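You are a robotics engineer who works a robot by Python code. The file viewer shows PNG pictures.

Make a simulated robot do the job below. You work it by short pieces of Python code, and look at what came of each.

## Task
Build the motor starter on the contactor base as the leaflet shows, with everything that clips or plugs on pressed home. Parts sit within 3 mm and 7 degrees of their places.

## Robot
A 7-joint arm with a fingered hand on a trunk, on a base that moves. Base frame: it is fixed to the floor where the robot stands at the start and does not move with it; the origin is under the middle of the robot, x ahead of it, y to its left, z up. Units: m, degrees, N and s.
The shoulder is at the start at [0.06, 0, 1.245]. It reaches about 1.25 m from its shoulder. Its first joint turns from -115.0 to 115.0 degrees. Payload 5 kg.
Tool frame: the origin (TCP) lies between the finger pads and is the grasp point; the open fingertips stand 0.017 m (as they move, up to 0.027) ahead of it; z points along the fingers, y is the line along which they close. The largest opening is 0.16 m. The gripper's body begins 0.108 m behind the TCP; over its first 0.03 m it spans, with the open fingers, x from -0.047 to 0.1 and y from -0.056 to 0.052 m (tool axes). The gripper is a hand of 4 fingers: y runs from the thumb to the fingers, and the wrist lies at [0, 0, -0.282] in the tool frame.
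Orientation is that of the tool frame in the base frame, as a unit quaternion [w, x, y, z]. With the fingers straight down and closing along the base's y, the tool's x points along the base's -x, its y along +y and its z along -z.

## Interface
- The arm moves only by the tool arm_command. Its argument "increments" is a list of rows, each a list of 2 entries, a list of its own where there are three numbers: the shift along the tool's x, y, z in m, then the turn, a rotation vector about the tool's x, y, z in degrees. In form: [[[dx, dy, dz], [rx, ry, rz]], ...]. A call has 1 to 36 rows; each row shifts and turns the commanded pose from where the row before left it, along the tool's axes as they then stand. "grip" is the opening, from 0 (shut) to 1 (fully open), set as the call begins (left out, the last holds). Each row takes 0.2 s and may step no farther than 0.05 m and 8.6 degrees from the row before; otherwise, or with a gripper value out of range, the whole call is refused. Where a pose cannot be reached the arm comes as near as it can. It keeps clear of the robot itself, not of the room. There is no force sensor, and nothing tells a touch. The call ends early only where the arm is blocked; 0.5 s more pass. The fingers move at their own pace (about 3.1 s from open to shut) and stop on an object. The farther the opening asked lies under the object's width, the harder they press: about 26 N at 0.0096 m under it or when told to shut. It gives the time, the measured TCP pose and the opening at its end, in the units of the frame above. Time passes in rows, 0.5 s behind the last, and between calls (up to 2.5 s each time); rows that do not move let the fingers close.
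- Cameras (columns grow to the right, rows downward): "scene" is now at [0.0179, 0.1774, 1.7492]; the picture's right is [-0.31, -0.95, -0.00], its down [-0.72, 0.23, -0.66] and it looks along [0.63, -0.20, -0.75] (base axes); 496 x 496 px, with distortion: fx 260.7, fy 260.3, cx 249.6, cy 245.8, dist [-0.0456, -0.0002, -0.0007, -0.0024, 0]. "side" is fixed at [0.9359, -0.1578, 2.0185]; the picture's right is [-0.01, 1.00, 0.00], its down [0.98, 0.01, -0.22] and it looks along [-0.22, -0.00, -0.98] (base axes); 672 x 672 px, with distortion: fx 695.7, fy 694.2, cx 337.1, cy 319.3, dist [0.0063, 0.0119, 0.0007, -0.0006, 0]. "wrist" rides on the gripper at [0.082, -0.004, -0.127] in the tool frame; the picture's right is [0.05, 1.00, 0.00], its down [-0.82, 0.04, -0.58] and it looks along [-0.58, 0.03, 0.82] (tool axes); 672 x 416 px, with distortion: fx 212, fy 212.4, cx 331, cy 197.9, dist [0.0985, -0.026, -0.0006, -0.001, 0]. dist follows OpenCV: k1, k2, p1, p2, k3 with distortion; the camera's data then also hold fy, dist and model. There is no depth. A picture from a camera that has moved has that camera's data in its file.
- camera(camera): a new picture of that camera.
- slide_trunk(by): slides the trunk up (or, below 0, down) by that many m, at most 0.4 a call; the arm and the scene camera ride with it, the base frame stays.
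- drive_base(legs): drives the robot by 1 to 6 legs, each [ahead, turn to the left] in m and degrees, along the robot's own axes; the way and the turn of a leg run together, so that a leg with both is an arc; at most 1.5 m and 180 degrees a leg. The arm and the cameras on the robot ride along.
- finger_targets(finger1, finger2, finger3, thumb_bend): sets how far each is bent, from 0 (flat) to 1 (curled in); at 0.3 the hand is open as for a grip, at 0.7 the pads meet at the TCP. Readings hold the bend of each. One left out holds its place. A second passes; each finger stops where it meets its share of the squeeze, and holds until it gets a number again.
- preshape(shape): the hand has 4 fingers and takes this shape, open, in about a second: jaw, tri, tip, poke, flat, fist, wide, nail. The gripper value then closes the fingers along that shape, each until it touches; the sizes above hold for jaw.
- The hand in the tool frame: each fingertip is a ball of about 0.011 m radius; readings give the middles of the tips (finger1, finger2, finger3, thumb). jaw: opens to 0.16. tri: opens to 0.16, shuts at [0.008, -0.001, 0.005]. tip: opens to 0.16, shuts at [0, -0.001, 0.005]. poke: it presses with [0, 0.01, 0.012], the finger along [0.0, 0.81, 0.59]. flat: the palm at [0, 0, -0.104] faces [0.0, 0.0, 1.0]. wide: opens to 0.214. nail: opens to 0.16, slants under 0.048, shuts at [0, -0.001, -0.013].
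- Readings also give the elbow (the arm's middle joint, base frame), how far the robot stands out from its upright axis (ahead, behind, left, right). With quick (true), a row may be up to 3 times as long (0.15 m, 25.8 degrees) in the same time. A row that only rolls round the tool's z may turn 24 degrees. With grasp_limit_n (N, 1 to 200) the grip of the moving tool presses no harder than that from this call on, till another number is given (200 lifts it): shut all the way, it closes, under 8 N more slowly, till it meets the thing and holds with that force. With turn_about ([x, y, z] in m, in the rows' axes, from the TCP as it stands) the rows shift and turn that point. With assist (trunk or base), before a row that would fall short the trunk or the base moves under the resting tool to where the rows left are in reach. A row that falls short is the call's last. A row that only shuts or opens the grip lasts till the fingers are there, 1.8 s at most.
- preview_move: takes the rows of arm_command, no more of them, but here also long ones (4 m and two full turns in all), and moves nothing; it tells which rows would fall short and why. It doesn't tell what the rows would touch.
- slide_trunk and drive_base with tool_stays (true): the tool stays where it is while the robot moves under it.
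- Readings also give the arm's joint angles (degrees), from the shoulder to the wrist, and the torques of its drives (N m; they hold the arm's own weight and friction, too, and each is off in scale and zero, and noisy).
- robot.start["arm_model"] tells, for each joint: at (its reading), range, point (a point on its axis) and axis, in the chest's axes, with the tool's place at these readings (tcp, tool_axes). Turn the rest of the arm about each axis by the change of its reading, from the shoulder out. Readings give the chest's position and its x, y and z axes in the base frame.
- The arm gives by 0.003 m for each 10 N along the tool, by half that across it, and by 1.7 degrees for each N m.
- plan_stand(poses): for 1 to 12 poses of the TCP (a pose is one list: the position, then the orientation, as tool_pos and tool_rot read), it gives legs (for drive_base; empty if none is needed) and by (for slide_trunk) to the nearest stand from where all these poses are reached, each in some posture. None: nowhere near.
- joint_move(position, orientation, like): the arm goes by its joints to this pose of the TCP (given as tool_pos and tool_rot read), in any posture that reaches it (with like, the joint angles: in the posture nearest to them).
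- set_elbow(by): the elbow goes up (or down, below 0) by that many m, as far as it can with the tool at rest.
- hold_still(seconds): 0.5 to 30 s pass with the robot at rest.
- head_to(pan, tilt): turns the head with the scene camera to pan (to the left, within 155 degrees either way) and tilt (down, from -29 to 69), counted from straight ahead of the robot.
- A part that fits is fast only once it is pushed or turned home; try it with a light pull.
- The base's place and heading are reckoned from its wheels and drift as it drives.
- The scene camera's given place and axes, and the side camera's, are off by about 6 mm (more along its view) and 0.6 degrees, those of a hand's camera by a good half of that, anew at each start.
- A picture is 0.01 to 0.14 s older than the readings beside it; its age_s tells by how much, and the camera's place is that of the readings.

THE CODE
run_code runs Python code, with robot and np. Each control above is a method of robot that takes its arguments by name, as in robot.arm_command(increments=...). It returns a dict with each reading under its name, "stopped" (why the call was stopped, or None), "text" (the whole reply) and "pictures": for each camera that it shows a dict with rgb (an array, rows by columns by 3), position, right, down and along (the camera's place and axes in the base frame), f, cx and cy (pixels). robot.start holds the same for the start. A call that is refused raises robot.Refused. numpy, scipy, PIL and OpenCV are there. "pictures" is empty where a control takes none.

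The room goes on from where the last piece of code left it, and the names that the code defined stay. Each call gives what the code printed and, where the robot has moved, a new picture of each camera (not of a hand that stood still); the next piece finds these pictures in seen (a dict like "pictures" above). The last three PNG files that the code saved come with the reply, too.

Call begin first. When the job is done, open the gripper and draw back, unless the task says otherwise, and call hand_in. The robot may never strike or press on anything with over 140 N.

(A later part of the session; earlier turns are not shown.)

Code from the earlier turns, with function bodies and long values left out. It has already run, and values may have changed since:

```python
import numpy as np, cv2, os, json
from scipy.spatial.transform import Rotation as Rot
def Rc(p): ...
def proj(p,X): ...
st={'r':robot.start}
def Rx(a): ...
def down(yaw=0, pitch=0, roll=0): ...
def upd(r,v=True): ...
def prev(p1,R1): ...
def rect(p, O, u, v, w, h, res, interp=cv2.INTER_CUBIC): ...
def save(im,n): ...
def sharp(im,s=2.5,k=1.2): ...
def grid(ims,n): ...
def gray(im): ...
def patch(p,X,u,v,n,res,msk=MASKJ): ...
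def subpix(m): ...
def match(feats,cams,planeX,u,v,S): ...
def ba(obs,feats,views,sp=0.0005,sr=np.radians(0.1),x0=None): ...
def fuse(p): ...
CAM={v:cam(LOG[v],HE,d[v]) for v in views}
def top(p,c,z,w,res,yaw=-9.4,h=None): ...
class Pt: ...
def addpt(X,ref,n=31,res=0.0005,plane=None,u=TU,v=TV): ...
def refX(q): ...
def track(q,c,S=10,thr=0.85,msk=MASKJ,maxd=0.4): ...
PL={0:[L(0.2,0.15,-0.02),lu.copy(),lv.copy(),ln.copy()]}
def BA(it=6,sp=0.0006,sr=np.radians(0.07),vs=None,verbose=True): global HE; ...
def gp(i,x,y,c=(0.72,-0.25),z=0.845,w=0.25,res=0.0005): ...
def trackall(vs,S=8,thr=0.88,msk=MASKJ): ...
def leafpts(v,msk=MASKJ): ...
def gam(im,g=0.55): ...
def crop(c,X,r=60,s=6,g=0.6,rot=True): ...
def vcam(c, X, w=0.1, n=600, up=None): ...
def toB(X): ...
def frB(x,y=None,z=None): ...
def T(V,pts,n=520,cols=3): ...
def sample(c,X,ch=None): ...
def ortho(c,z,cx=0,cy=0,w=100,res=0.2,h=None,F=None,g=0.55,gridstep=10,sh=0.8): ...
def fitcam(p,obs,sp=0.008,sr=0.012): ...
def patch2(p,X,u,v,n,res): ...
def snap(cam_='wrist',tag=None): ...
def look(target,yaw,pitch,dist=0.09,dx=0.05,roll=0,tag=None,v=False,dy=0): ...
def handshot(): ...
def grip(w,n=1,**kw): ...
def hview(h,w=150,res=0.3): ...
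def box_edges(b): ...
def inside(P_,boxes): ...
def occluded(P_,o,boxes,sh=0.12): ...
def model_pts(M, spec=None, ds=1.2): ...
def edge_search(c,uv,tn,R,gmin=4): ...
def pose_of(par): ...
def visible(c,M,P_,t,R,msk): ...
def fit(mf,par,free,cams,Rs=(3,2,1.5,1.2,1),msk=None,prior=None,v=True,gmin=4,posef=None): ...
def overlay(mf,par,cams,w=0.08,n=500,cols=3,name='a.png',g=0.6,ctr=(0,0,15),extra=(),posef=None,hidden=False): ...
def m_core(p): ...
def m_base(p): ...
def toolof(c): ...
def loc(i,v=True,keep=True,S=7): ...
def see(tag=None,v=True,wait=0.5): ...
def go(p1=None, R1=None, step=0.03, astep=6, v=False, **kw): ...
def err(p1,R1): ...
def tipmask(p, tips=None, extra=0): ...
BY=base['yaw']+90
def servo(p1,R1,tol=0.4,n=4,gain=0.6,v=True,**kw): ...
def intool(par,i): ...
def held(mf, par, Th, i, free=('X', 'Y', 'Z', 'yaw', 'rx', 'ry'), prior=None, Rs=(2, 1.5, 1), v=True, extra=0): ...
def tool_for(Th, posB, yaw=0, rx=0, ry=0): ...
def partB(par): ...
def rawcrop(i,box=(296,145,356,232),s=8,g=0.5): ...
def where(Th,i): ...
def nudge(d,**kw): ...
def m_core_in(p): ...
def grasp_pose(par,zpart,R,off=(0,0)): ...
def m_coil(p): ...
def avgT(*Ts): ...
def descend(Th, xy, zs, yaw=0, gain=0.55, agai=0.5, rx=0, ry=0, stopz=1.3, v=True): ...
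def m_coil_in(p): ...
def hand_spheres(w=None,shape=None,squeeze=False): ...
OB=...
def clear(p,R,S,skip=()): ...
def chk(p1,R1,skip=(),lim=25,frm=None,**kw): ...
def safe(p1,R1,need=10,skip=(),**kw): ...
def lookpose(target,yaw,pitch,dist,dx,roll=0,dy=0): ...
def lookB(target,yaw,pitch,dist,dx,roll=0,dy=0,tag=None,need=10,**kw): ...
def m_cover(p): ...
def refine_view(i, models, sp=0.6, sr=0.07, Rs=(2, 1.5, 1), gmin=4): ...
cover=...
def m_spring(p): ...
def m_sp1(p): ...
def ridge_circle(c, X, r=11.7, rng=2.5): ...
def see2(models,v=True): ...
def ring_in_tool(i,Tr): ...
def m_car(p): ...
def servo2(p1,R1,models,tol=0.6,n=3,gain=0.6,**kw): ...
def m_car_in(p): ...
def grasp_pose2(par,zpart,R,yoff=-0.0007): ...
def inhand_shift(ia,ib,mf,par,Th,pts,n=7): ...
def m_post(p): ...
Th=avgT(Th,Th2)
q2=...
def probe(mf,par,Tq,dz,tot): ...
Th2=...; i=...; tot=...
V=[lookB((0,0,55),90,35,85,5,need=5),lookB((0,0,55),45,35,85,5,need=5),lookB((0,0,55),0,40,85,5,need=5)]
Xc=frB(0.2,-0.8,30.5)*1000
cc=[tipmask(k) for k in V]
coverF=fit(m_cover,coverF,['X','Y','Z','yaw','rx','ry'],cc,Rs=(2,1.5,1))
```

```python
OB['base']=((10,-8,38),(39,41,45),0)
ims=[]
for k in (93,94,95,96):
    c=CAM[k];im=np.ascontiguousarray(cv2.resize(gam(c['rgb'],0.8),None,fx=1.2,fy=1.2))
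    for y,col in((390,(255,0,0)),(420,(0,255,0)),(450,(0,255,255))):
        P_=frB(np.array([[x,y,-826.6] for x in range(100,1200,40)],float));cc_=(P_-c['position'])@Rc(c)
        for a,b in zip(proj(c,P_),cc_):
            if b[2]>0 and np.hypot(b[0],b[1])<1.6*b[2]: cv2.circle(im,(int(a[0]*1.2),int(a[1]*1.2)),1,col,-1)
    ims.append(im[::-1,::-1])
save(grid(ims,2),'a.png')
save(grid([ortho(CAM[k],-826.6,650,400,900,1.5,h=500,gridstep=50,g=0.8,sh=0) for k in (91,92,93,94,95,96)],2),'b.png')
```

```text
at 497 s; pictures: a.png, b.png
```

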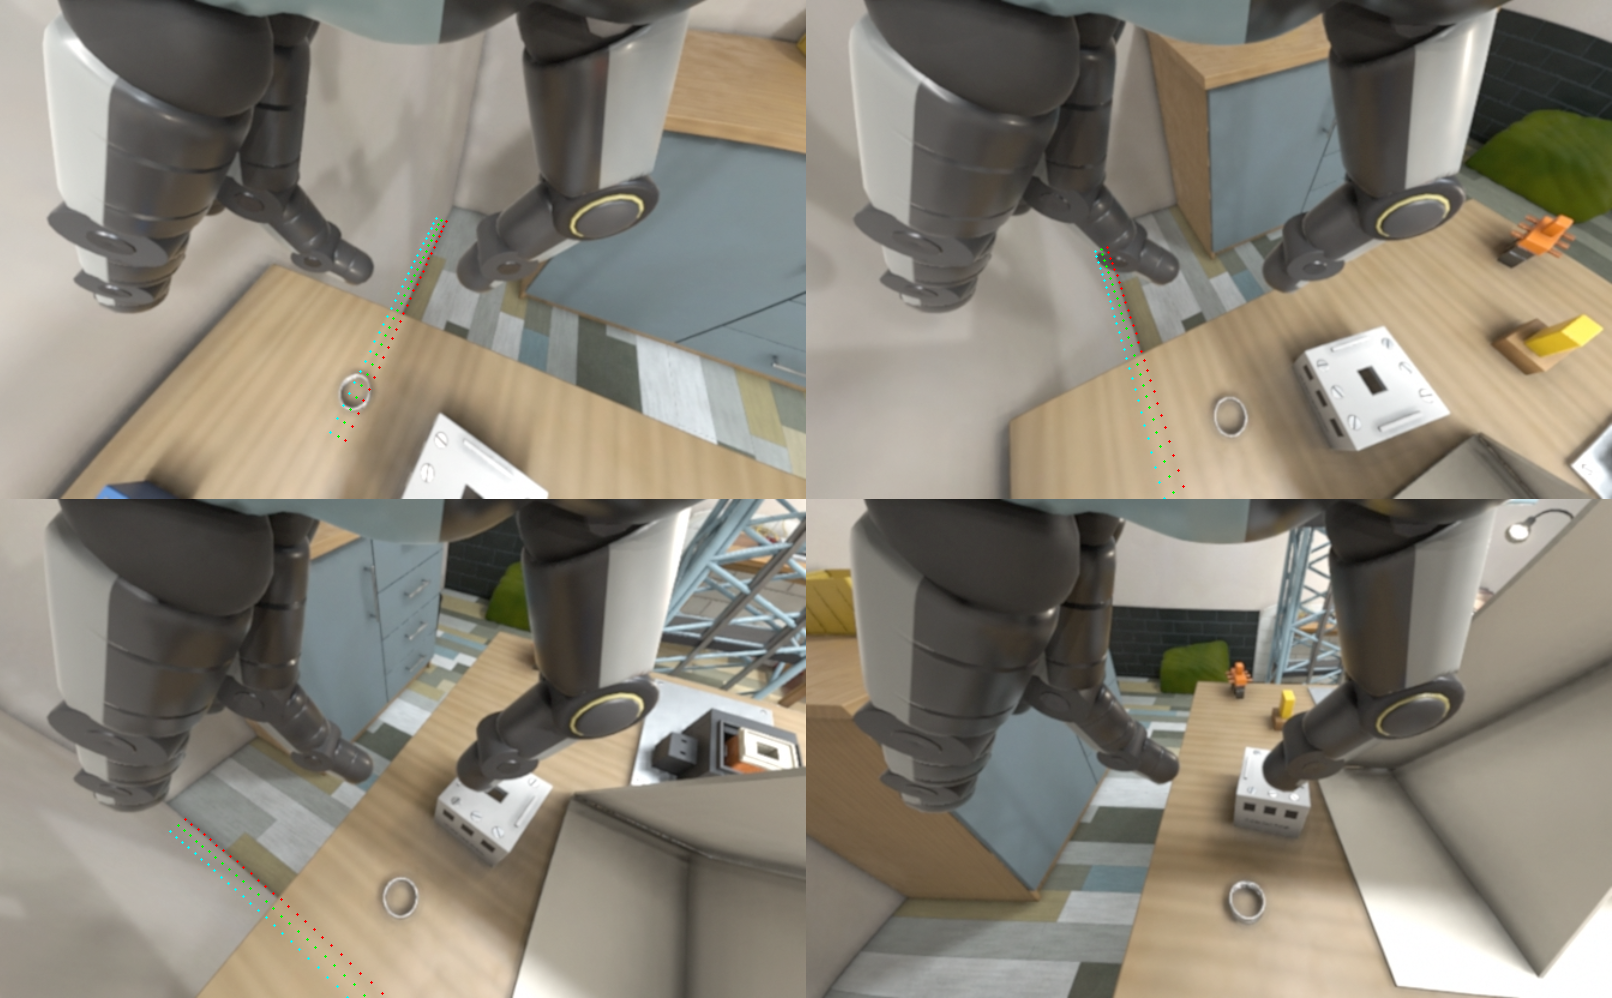

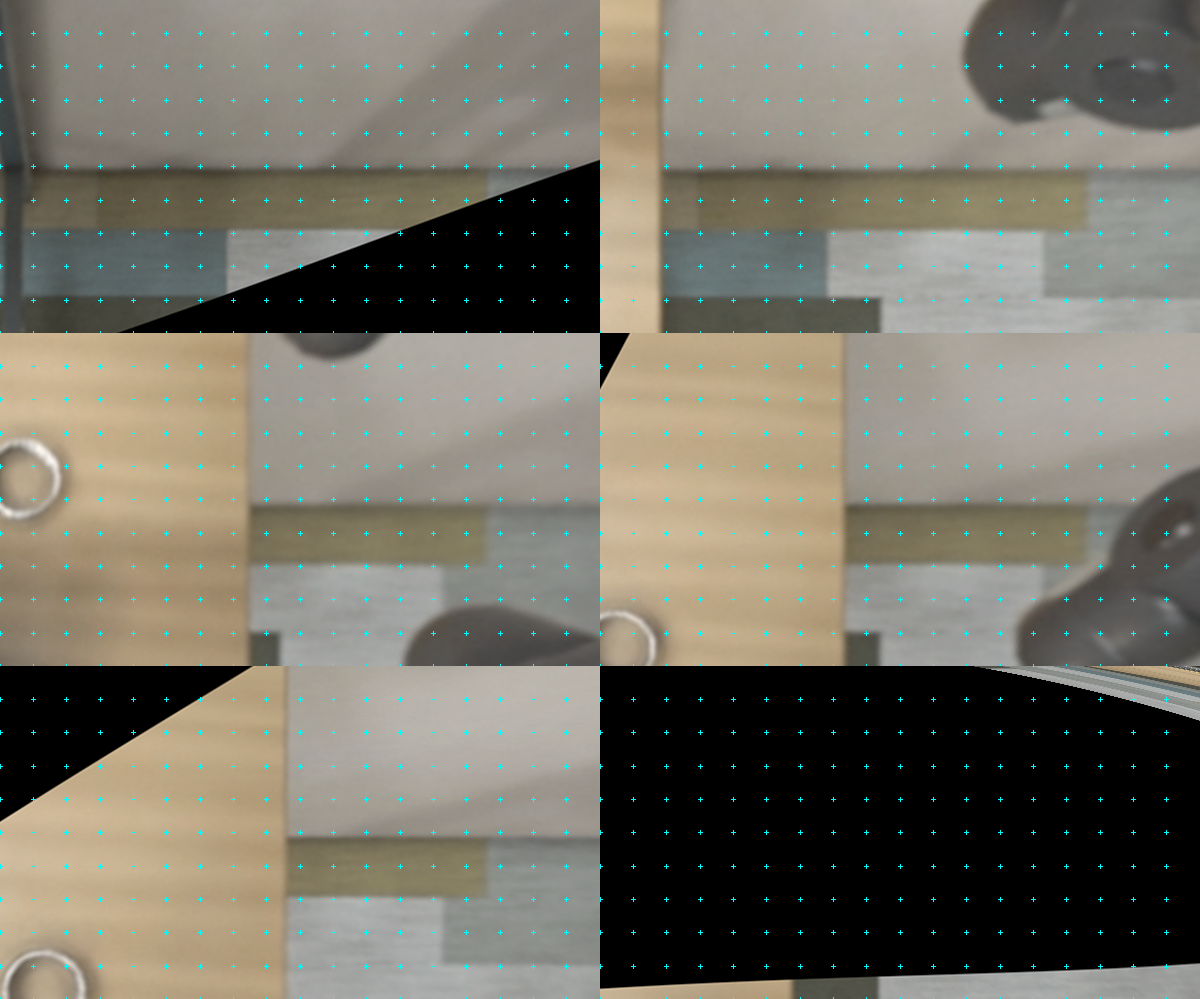

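```python
import inspect
print(OB)
r=robot.camera(camera='side'); 
from PIL import Image
Image.fromarray(r['pictures']['side']['rgb']).resize((1344,1344),Image.LANCZOS).save('side.png')
r=robot.camera(camera='scene'); 
Image.fromarray(r['pictures']['scene']['rgb']).resize((992,992),Image.LANCZOS).save('scene.png')
```

```text
{'base': ((10, -8, 38), (39, 41, 45), 0), 'yellow': ((120, -9, 17), (14, 22, 24), 0), 'blue': ((64, 324, 10), (25, 24, 17), 5), 'tray': ((-127, -3, 6), (42, 62, 12), -9), 'rack': ((-430, 107, 20), (98, 22, 28), 0), 'fuses': ((-445, -58, 22), (85, 55, 30), 0), 'burnt': ((-397, 200, 11), (22, 26, 18), 30), 'relay': ((-505, 190, 20), (40, 36, 27), 30), 'cap1': ((-115, 325, 15), (18, 18, 25), 0), 'cap2': ((-213, 332, 15), (18, 18, 25), 0), 'foot': ((-113, 178, -3), (210, 96, 2), 0)}
at 497 s; pictures: side.png, scene.png
```

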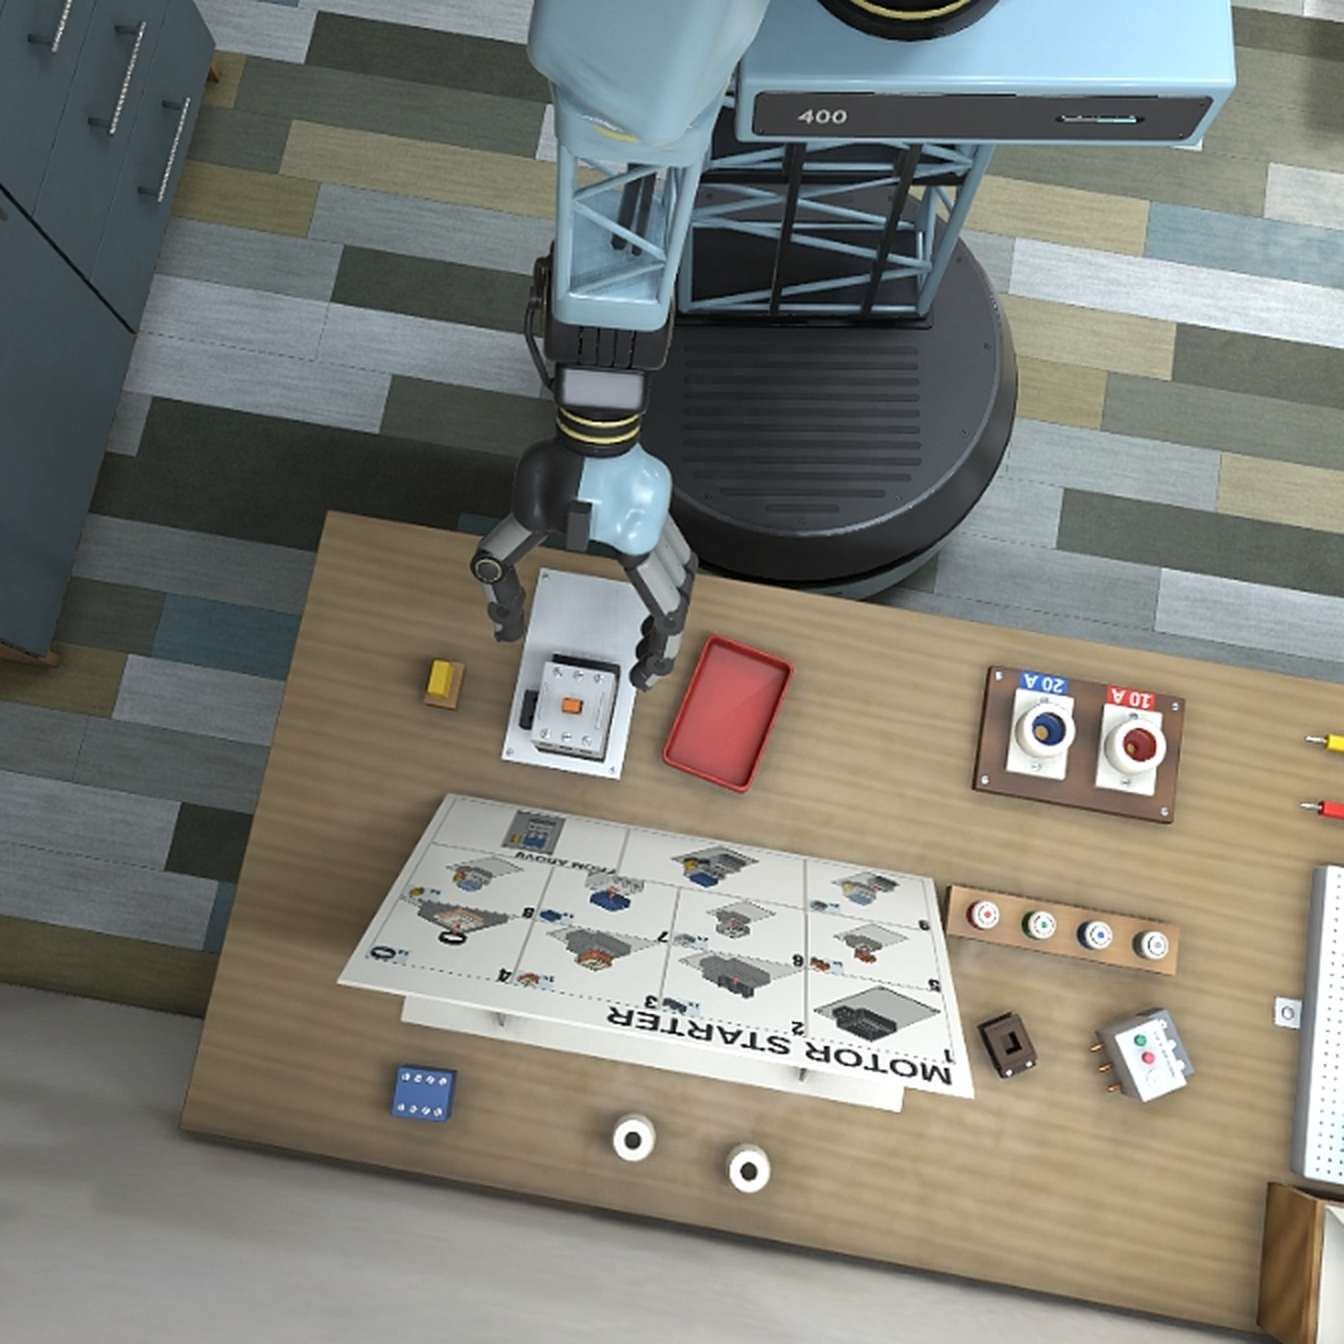

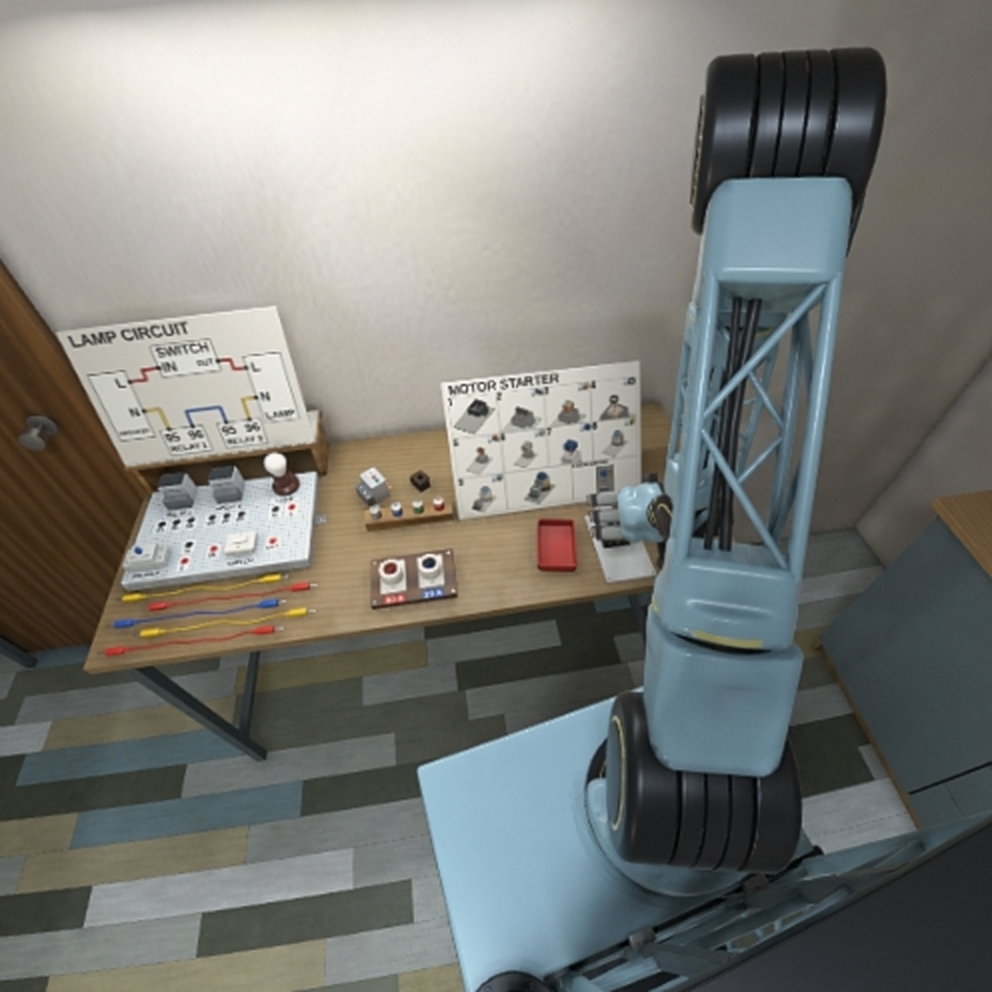

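```python
O,u,vv,n=PL[0]
def leafview(a,b,w=0.1,h=0.085,res=0.00014,k=3):
    X=O+u*a+vv*b;sc=[]
    for i,c in CAM.items():
        d=X-c['position'];cc=d@Rc(c)
        if cc[2]<0.02: continue
        uv=proj(c,X)
        if not(60<uv[0]<612 and 40<uv[1]<376): continue
        e1=np.linalg.norm(proj(c,X+u*0.001)-uv);e2=np.linalg.norm(proj(c,X+vv*0.001)-uv);sc.append((min(e1,e2),i))
    sc.sort(reverse=True);print(a,b,[(round(s,2),i) for s,i in sc[:k]])
    return [sharp(gam(rect(CAM[i],X-u*w/2-vv*h/2,u,vv,w,h,res),0.8),6,1.0) for s,i in sc[:k]]
im=rect(CAM[0],O-0.21*u-0.17*vv,u,vv,0.42,0.31,0.0004);save(im,'a.png')
ims=leafview(0.05,-0.01,k=2)+leafview(0.15,-0.01,k=2);save(grid(ims,2),'b.png')
ims=leafview(0.0,-0.105,k=2)+leafview(0.14,-0.105,k=2);save(grid(ims,2),'c.png')
```

```text
0.05 -0.01 [(np.float64(11.61), 70), (np.float64(4.31), 134)]
0.15 -0.01 [(np.float64(61.77), 179), (np.float64(56.49), 178)]
0.0 -0.105 [(np.float64(28.64), 95), (np.float64(26.53), 104)]
0.14 -0.105 [(np.float64(6.41), 69), (np.float64(6.4), 68)]
at 497 s; pictures: a.png, b.png, c.png
```

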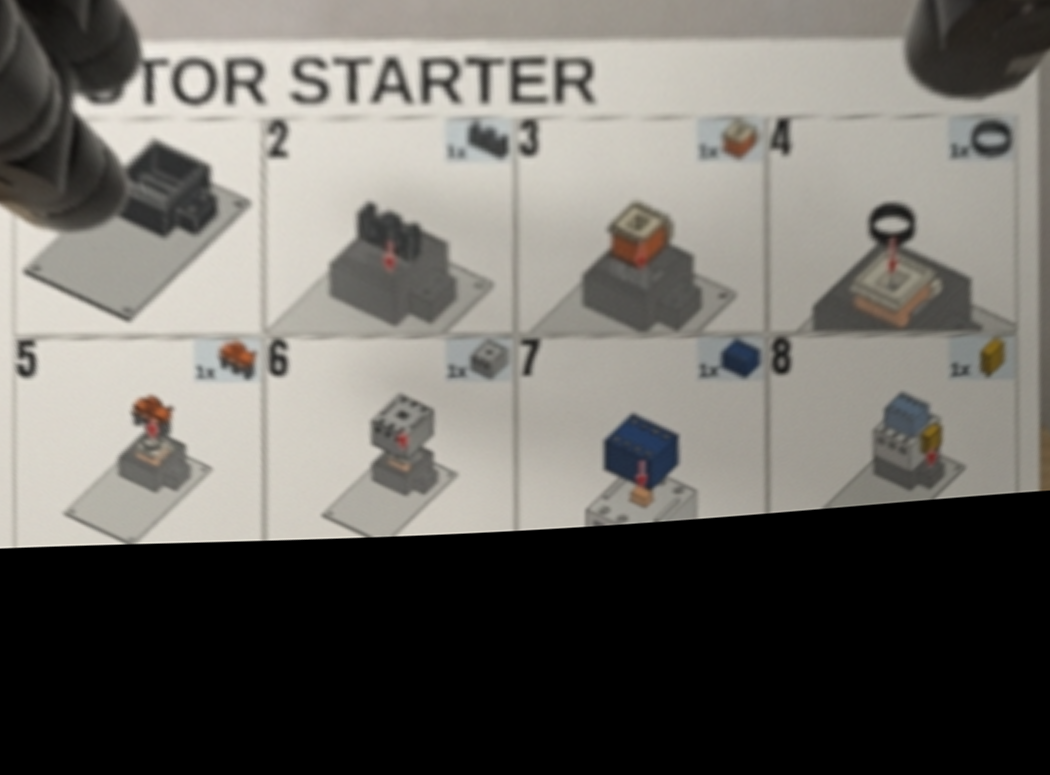

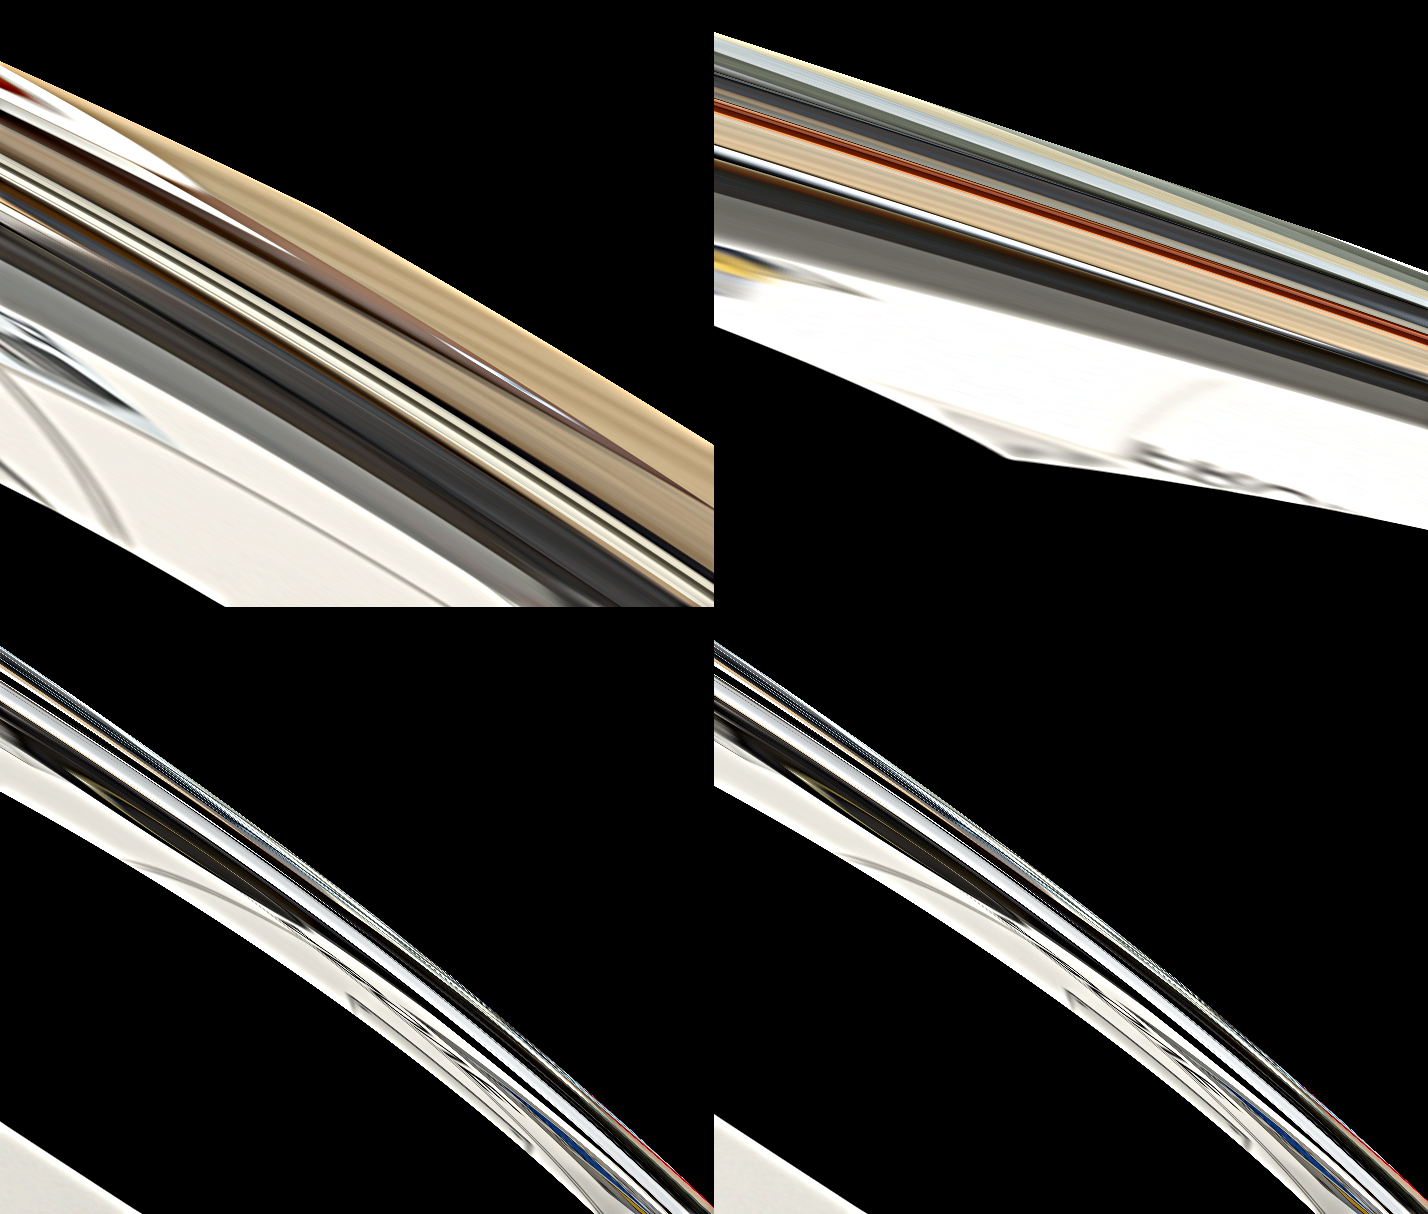

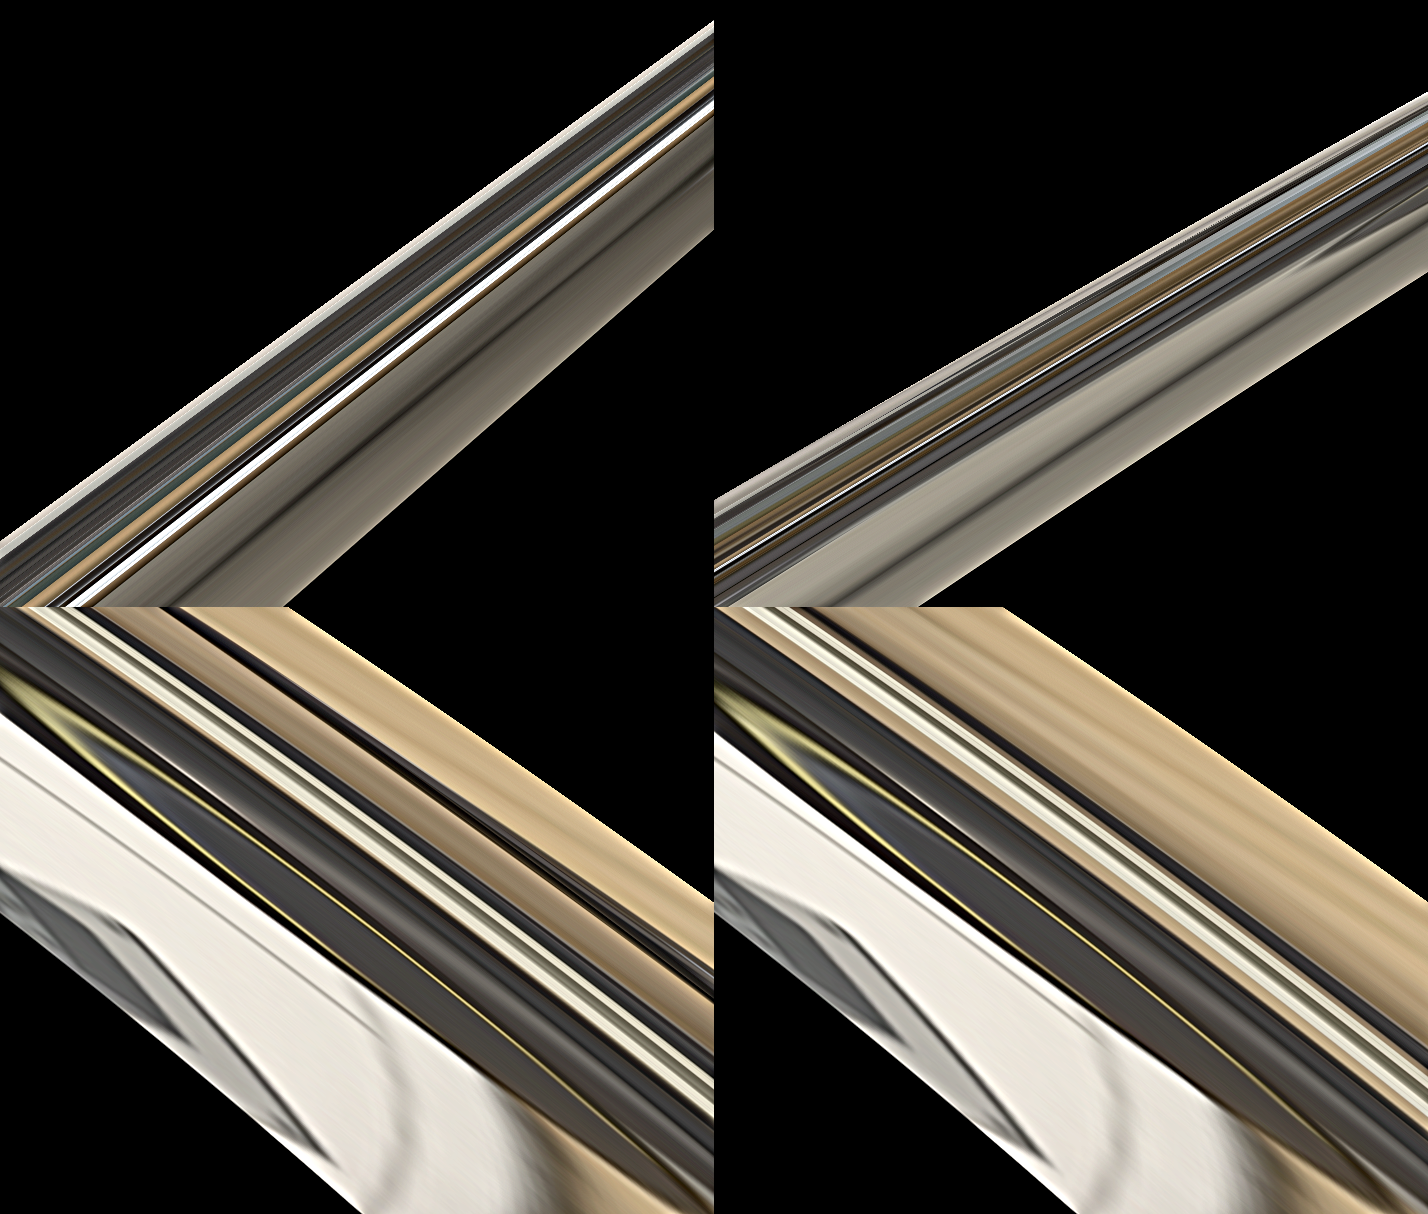

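```python
def leafview(a,b,w=0.1,h=0.085,res=0.00014,k=3,ids=range(0,13)):
    X=O+u*a+vv*b;sc=[]
    for i in ids:
        c=CAM[i];d=X-c['position'];cc=d@Rc(c)
        if cc[2]<0.02 or np.hypot(cc[0],cc[1])>1.3*cc[2]: continue
        uv=proj(c,X)
        if not(60<uv[0]<612 and 40<uv[1]<376): continue
        e1=np.linalg.norm(proj(c,X+u*0.001)-uv);e2=np.linalg.norm(proj(c,X+vv*0.001)-uv);sc.append((min(e1,e2),i))
    sc.sort(reverse=True);print(a,b,[(round(s,2),i) for s,i in sc[:k]])
    return [sharp(gam(rect(CAM[i],X-u*w/2-vv*h/2,u,vv,w,h,res),0.8),6,1.0) for s,i in sc[:k]]
ims=leafview(0.047,-0.04,k=2)+leafview(0.147,-0.04,k=2);save(grid(ims,2),'b.png')
ims=leafview(0.0,-0.125,k=1)+leafview(0.14,-0.125,k=2)+leafview(-0.155,-0.125,k=1);save(grid(ims,2),'c.png')
```

```text
0.047 -0.04 [(np.float64(1.27), 4), (np.float64(1.26), 12)]
0.147 -0.04 [(np.float64(1.55), 10), (np.float64(1.13), 11)]
0.0 -0.125 [(np.float64(1.21), 5)]
0.14 -0.125 [(np.float64(1.27), 12), (np.float64(1.09), 6)]
-0.155 -0.125 [(np.float64(1.09), 6)]
at 497 s; pictures: b.png, c.png
```

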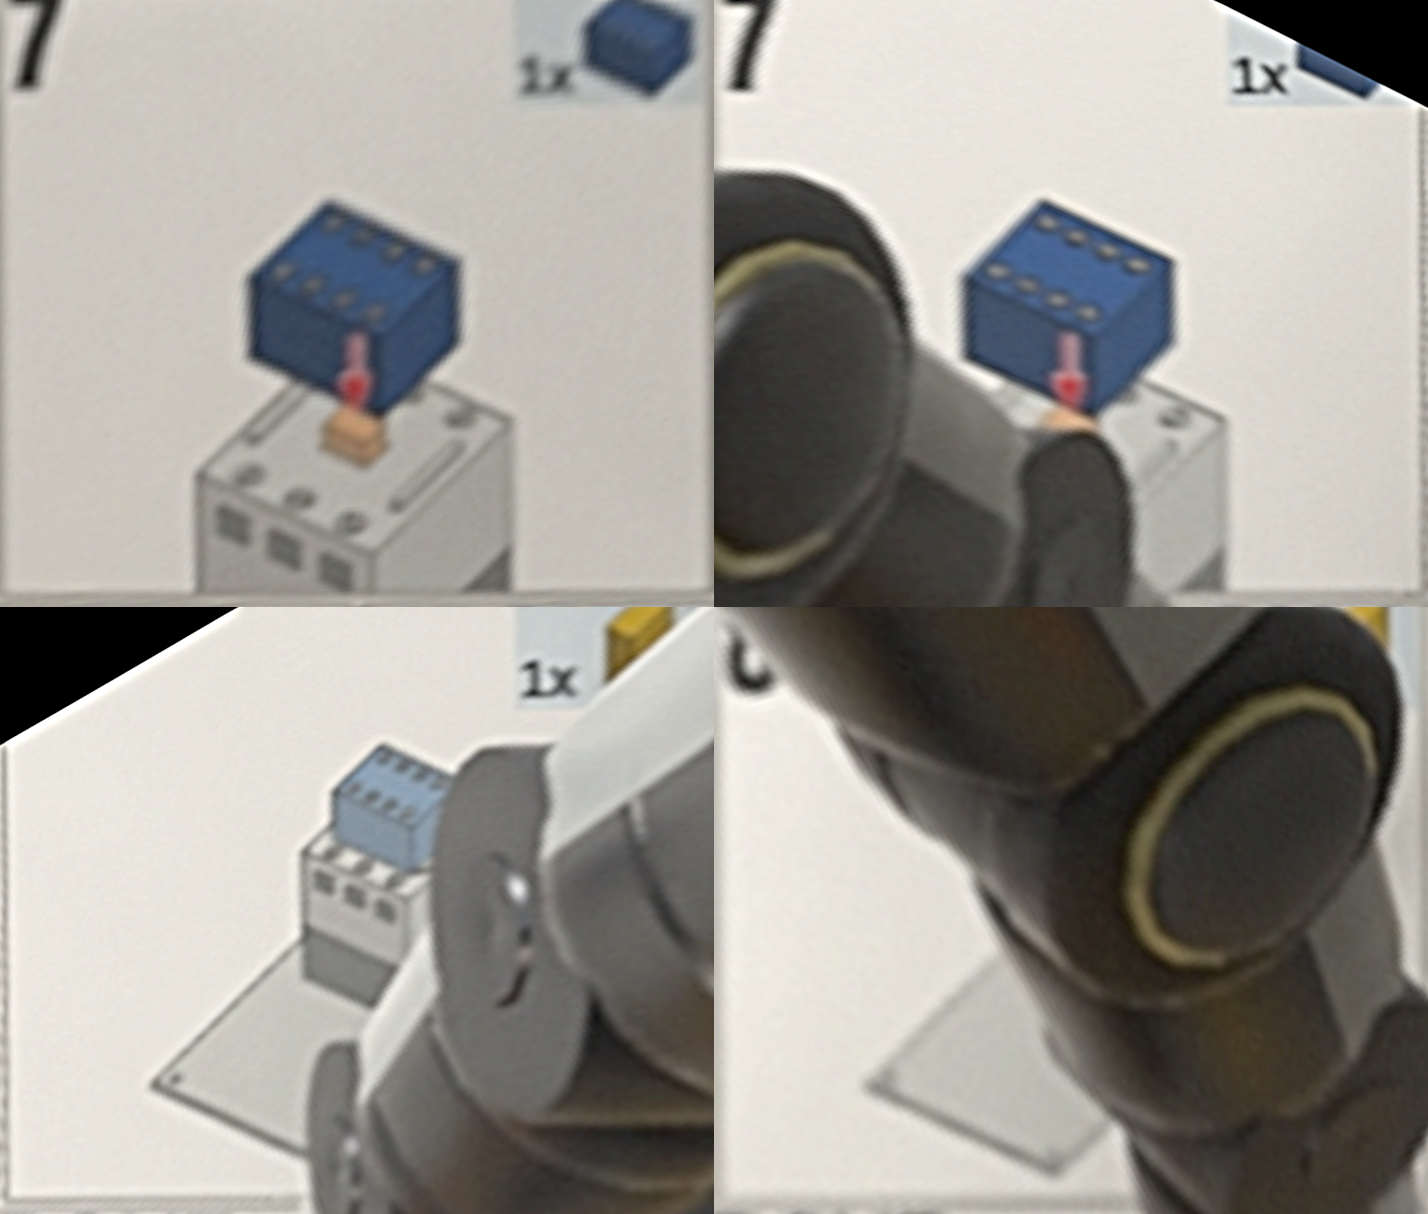

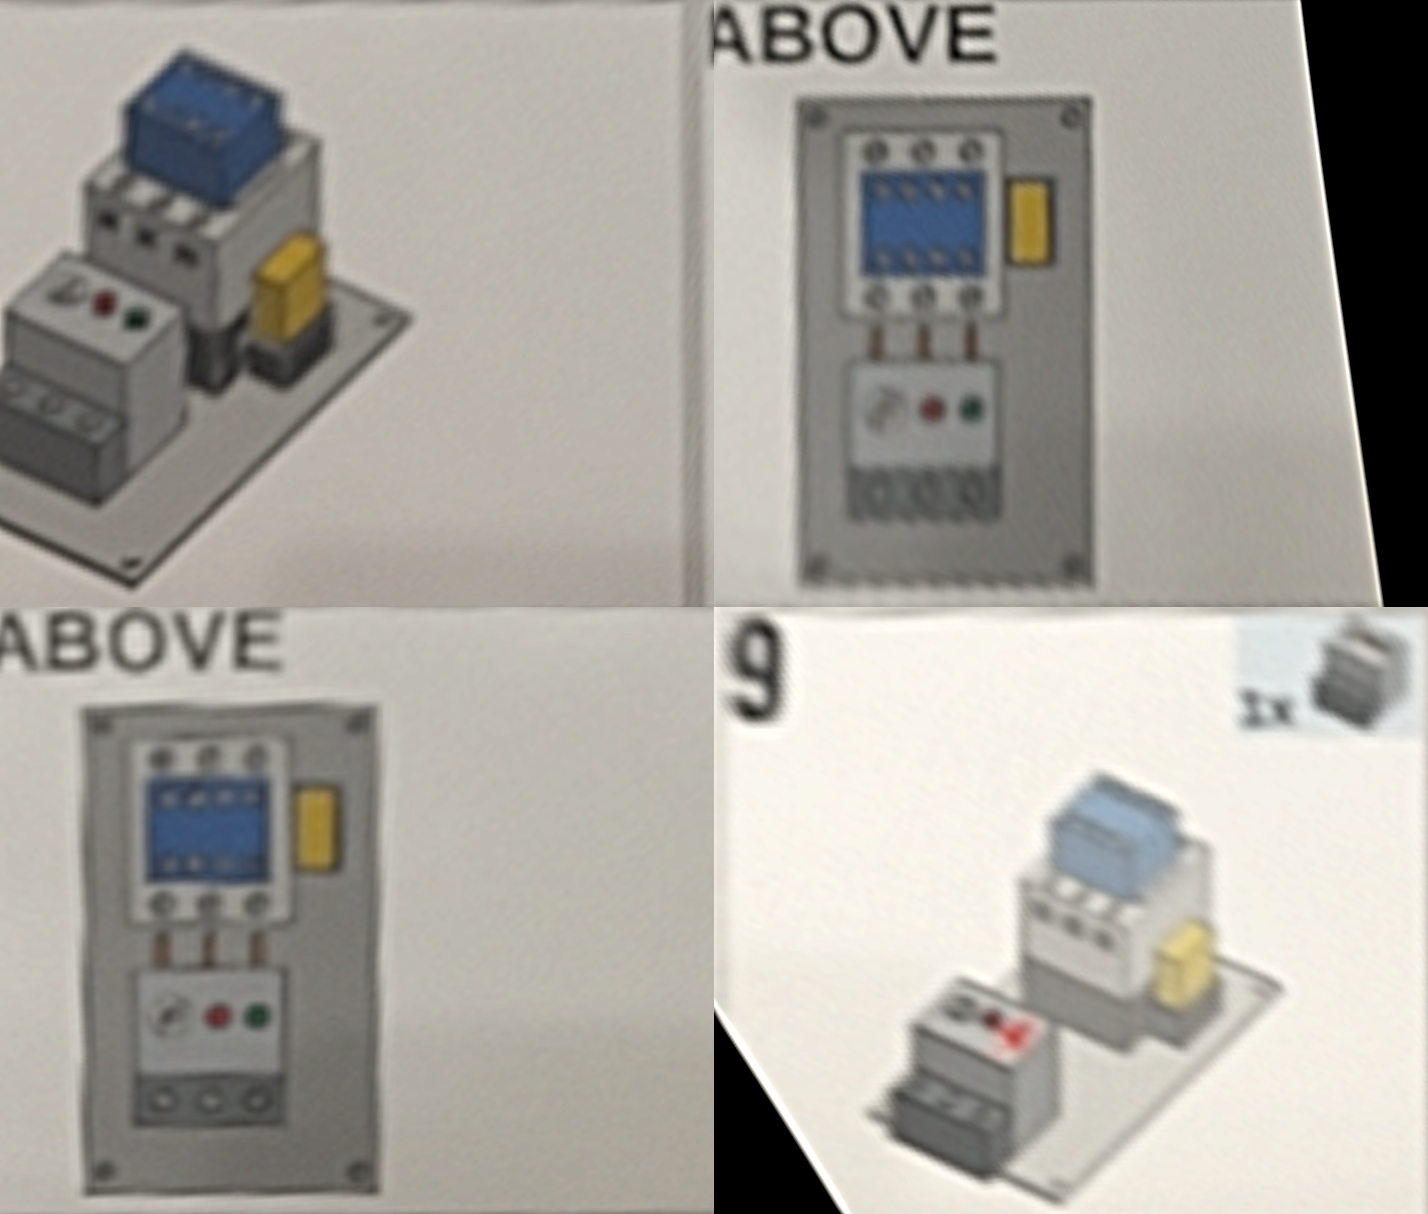

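```python
AM=robot.start['arm_model']
def fk(q=None,r=None):
    r=r or st['r'];q=np.array(r['joint angles'] if q is None else q,float)
    Rw=np.eye(3);t=np.zeros(3);pts=[];axs=[]
    for k in range(7):
        a=np.array(AM['axis'][k]);p=np.array(AM['point'][k]);pts.append(Rw@p+t);axs.append(Rw@a)
        Rk=Rot.from_rotvec(a/np.linalg.norm(a)*np.radians(q[k]-AM['at'][k])).as_matrix();t=t+Rw@(p-Rk@p);Rw=Rw@Rk
    pts.append(Rw@np.array(AM['tcp'])+t)
    C=np.array(r['chest axes']).T;c=np.array(r['chest position'])
    return np.array(pts)@C.T+c,np.array(axs)@C.T
def armclear():
    P,A=fk();a,b=toB(P[4]),toB(P[5]);X=a+(b-a)*np.linspace(0,1,30)[:,None]
    d=np.linalg.norm(np.maximum(np.abs((X-np.array([-111.5,156.5,126]))@Rx(60))-np.array([211,149.5,2]),0),axis=1)
    print('q',np.round(st['r']['joint angles']),'wrist B',b.round(),'forearm axis to leaflet %.0f'%d.min(),'wrist centre to wall %.0f'%(393-b[1]))
P,A=fk();print((P[-1]-np.array(st['r']['tool_pos'])).round(4),toB(P).round());armclear()
safe(frB(60,-50,220),down(BY,15))
upd(robot.preshape(shape='tip'),False);grip(0.055,8)
p1,R1=frB(190,270,190),down(BY+6,0)
print(chk(frB(200,0,200),down(BY+6,0)),chk(p1,R1,frm=(frB(200,0,200),down(BY+6,0))))
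prev(p1,R1);
```

```text
[ 0.0006 -0.0004  0.    ] [[-157. -559.  318.]
 [-157. -559.  418.]
 [-134. -474.  539.]
 [ -64. -245.  797.]
 [ -31. -214.  650.]
 [   2. -231.  339.]
 [   1. -186.  285.]
 [   0.  -50.  123.]]
q [ 24.  36. -12. 145. -31. -44. -81.] wrist B [   2. -231.  339.] forearm axis to leaflet 440 wrist centre to wall 624
w 0.0557 [[0.0302, 0.1237, -0.0136], [-0.0004, 0.0374, 0.006], [-0.03, 0.1254, -0.0158], [-0.0005, -0.0408, 0.0038]] None
{} {'leaf': (-12, 3)}
every row is in reach
fingertips at the last pose, as now bent (base frame): [[0.975, -0.352, 1.031], [1.0, -0.439, 1.012], [1.035, -0.354, 1.033], [0.995, -0.518, 1.014]]
at 505 s; pictures: scene, wrist, side
```

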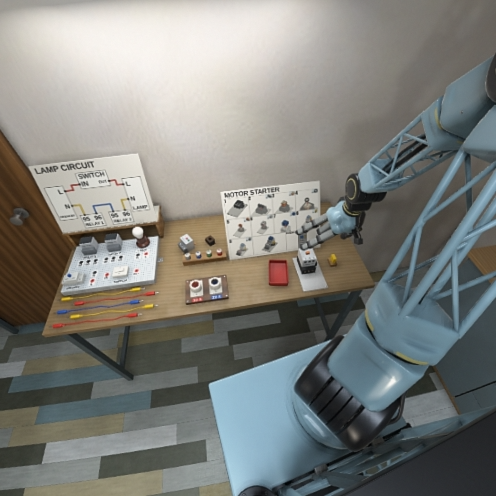

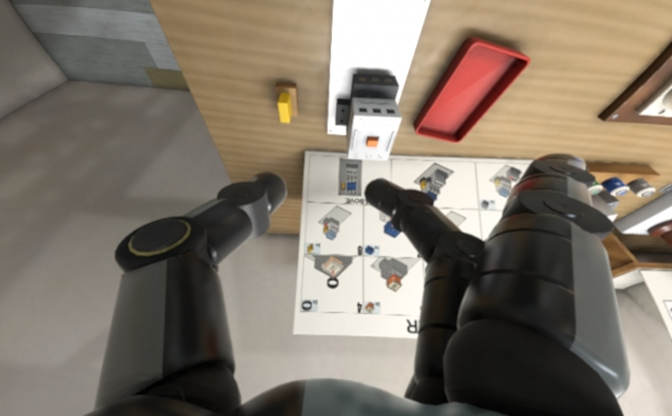

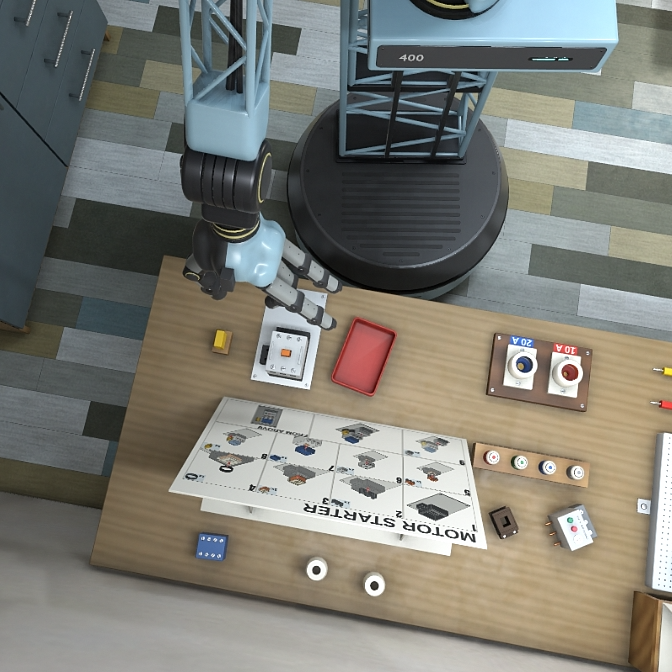

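```python
Rb=down(BY+6,3)
way=[(frB(150,50,310),Rb),(frB(160,300,310),Rb),(frB(160,315,200),Rb),(frB(160,320,120),Rb)]
f0=st['est']
for w_ in way:
    print(chk(*w_,frm=f0,lim=40));f0=w_
safe(*way[0],need=20);armclear()
prev(*way[1]);prev(*way[3]);
```

```text
{}
{'wall': (31, 6)}
{'leaf': (21, 3), 'wall': (16, 6)}
{'leaf': (28, 3), 'wall': (11, 6)}
q [  64.   33.   38.   99.  -23.   53. -104.] wrist B [150.  34. 593.] forearm axis to leaflet 392 wrist centre to wall 359
every row is in reach
fingertips at the last pose, as now bent (base frame): [[1.006, -0.323, 1.147], [1.032, -0.41, 1.13], [1.065, -0.325, 1.152], [1.028, -0.488, 1.132]]
every row is in reach
fingertips at the last pose, as now bent (base frame): [[1.026, -0.327, 0.957], [1.053, -0.414, 0.94], [1.086, -0.328, 0.962], [1.049, -0.492, 0.942]]
at 507 s; pictures: scene, wrist, side
```

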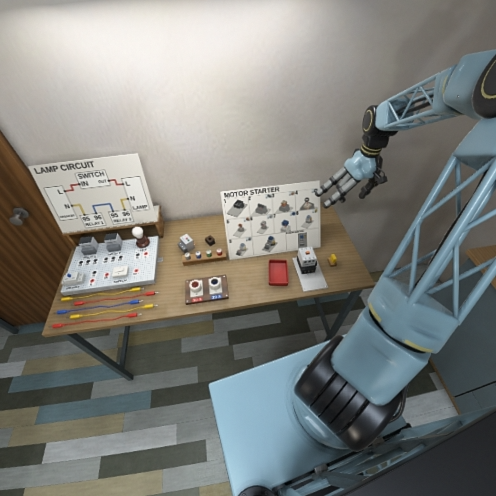

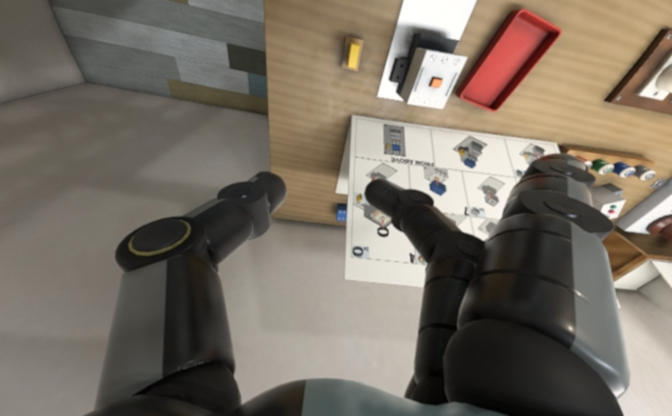

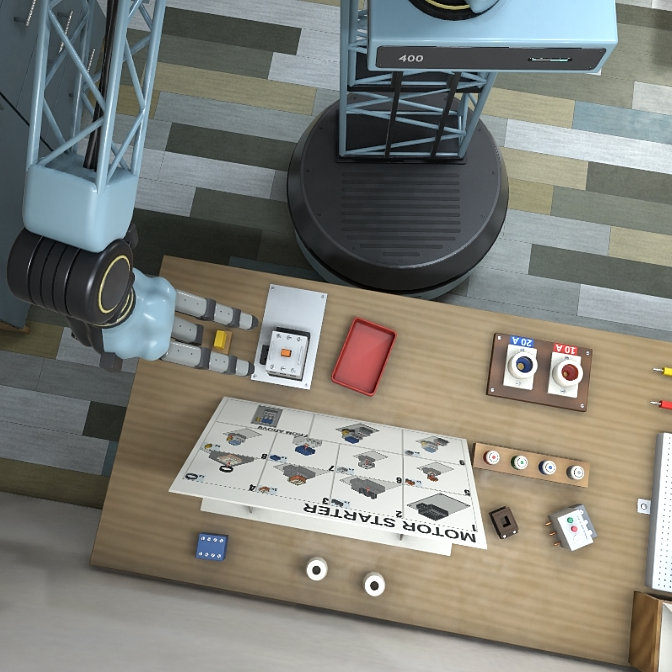

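```python
i0=see();Rb=down(BY+3,3)
safe(frB(165,220,310),Rb,need=20);i1=see();armclear()
safe(frB(165,305,300),Rb,need=15);i2=see();armclear()
safe(frB(165,312,200),Rb,need=15);i3=see();armclear()
save(grid([cv2.resize(gam(CAM[i]['rgb'],0.7),None,fx=1.2,fy=1.2,interpolation=cv2.INTER_CUBIC) for i in (i1,i2,i3)],2),'a.png')
```

```text
pic 198 n 14 / 14 med 0.13 d [-0.   1.  -0.7] sd [0.32 0.23 0.29] tcp B [148.52  48.26 311.08]
pic 199 n 72 / 72 med 0.10 d [-0.6  0.9  0. ] sd [0.1  0.07 0.13] tcp B [166.33 218.34 309.39]
q [  50.   50.   33.   67.  -26.   67. -102.] wrist B [168. 203. 592.] forearm axis to leaflet 343 wrist centre to wall 190
pic 200 n 0 / 0 med 0.00 d [0. 0. 0.] sd [0.6 0.6 0.6] tcp B [166.74 305.41 302.19]
q [  41.   62.   31.   43.  -27.   77. -104.] wrist B [166. 291. 583.] forearm axis to leaflet 339 wrist centre to wall 102
pic 201 n 0 / 0 med 0.00 d [0. 0. 0.] sd [0.6 0.6 0.6] tcp B [163.04 311.41 197.93]
q [  41.   67.   31.   46.  -29.   70. -102.] wrist B [167. 297. 479.] forearm axis to leaflet 242 wrist centre to wall 96
at 513 s; pictures: scene, wrist, side, a.png
```

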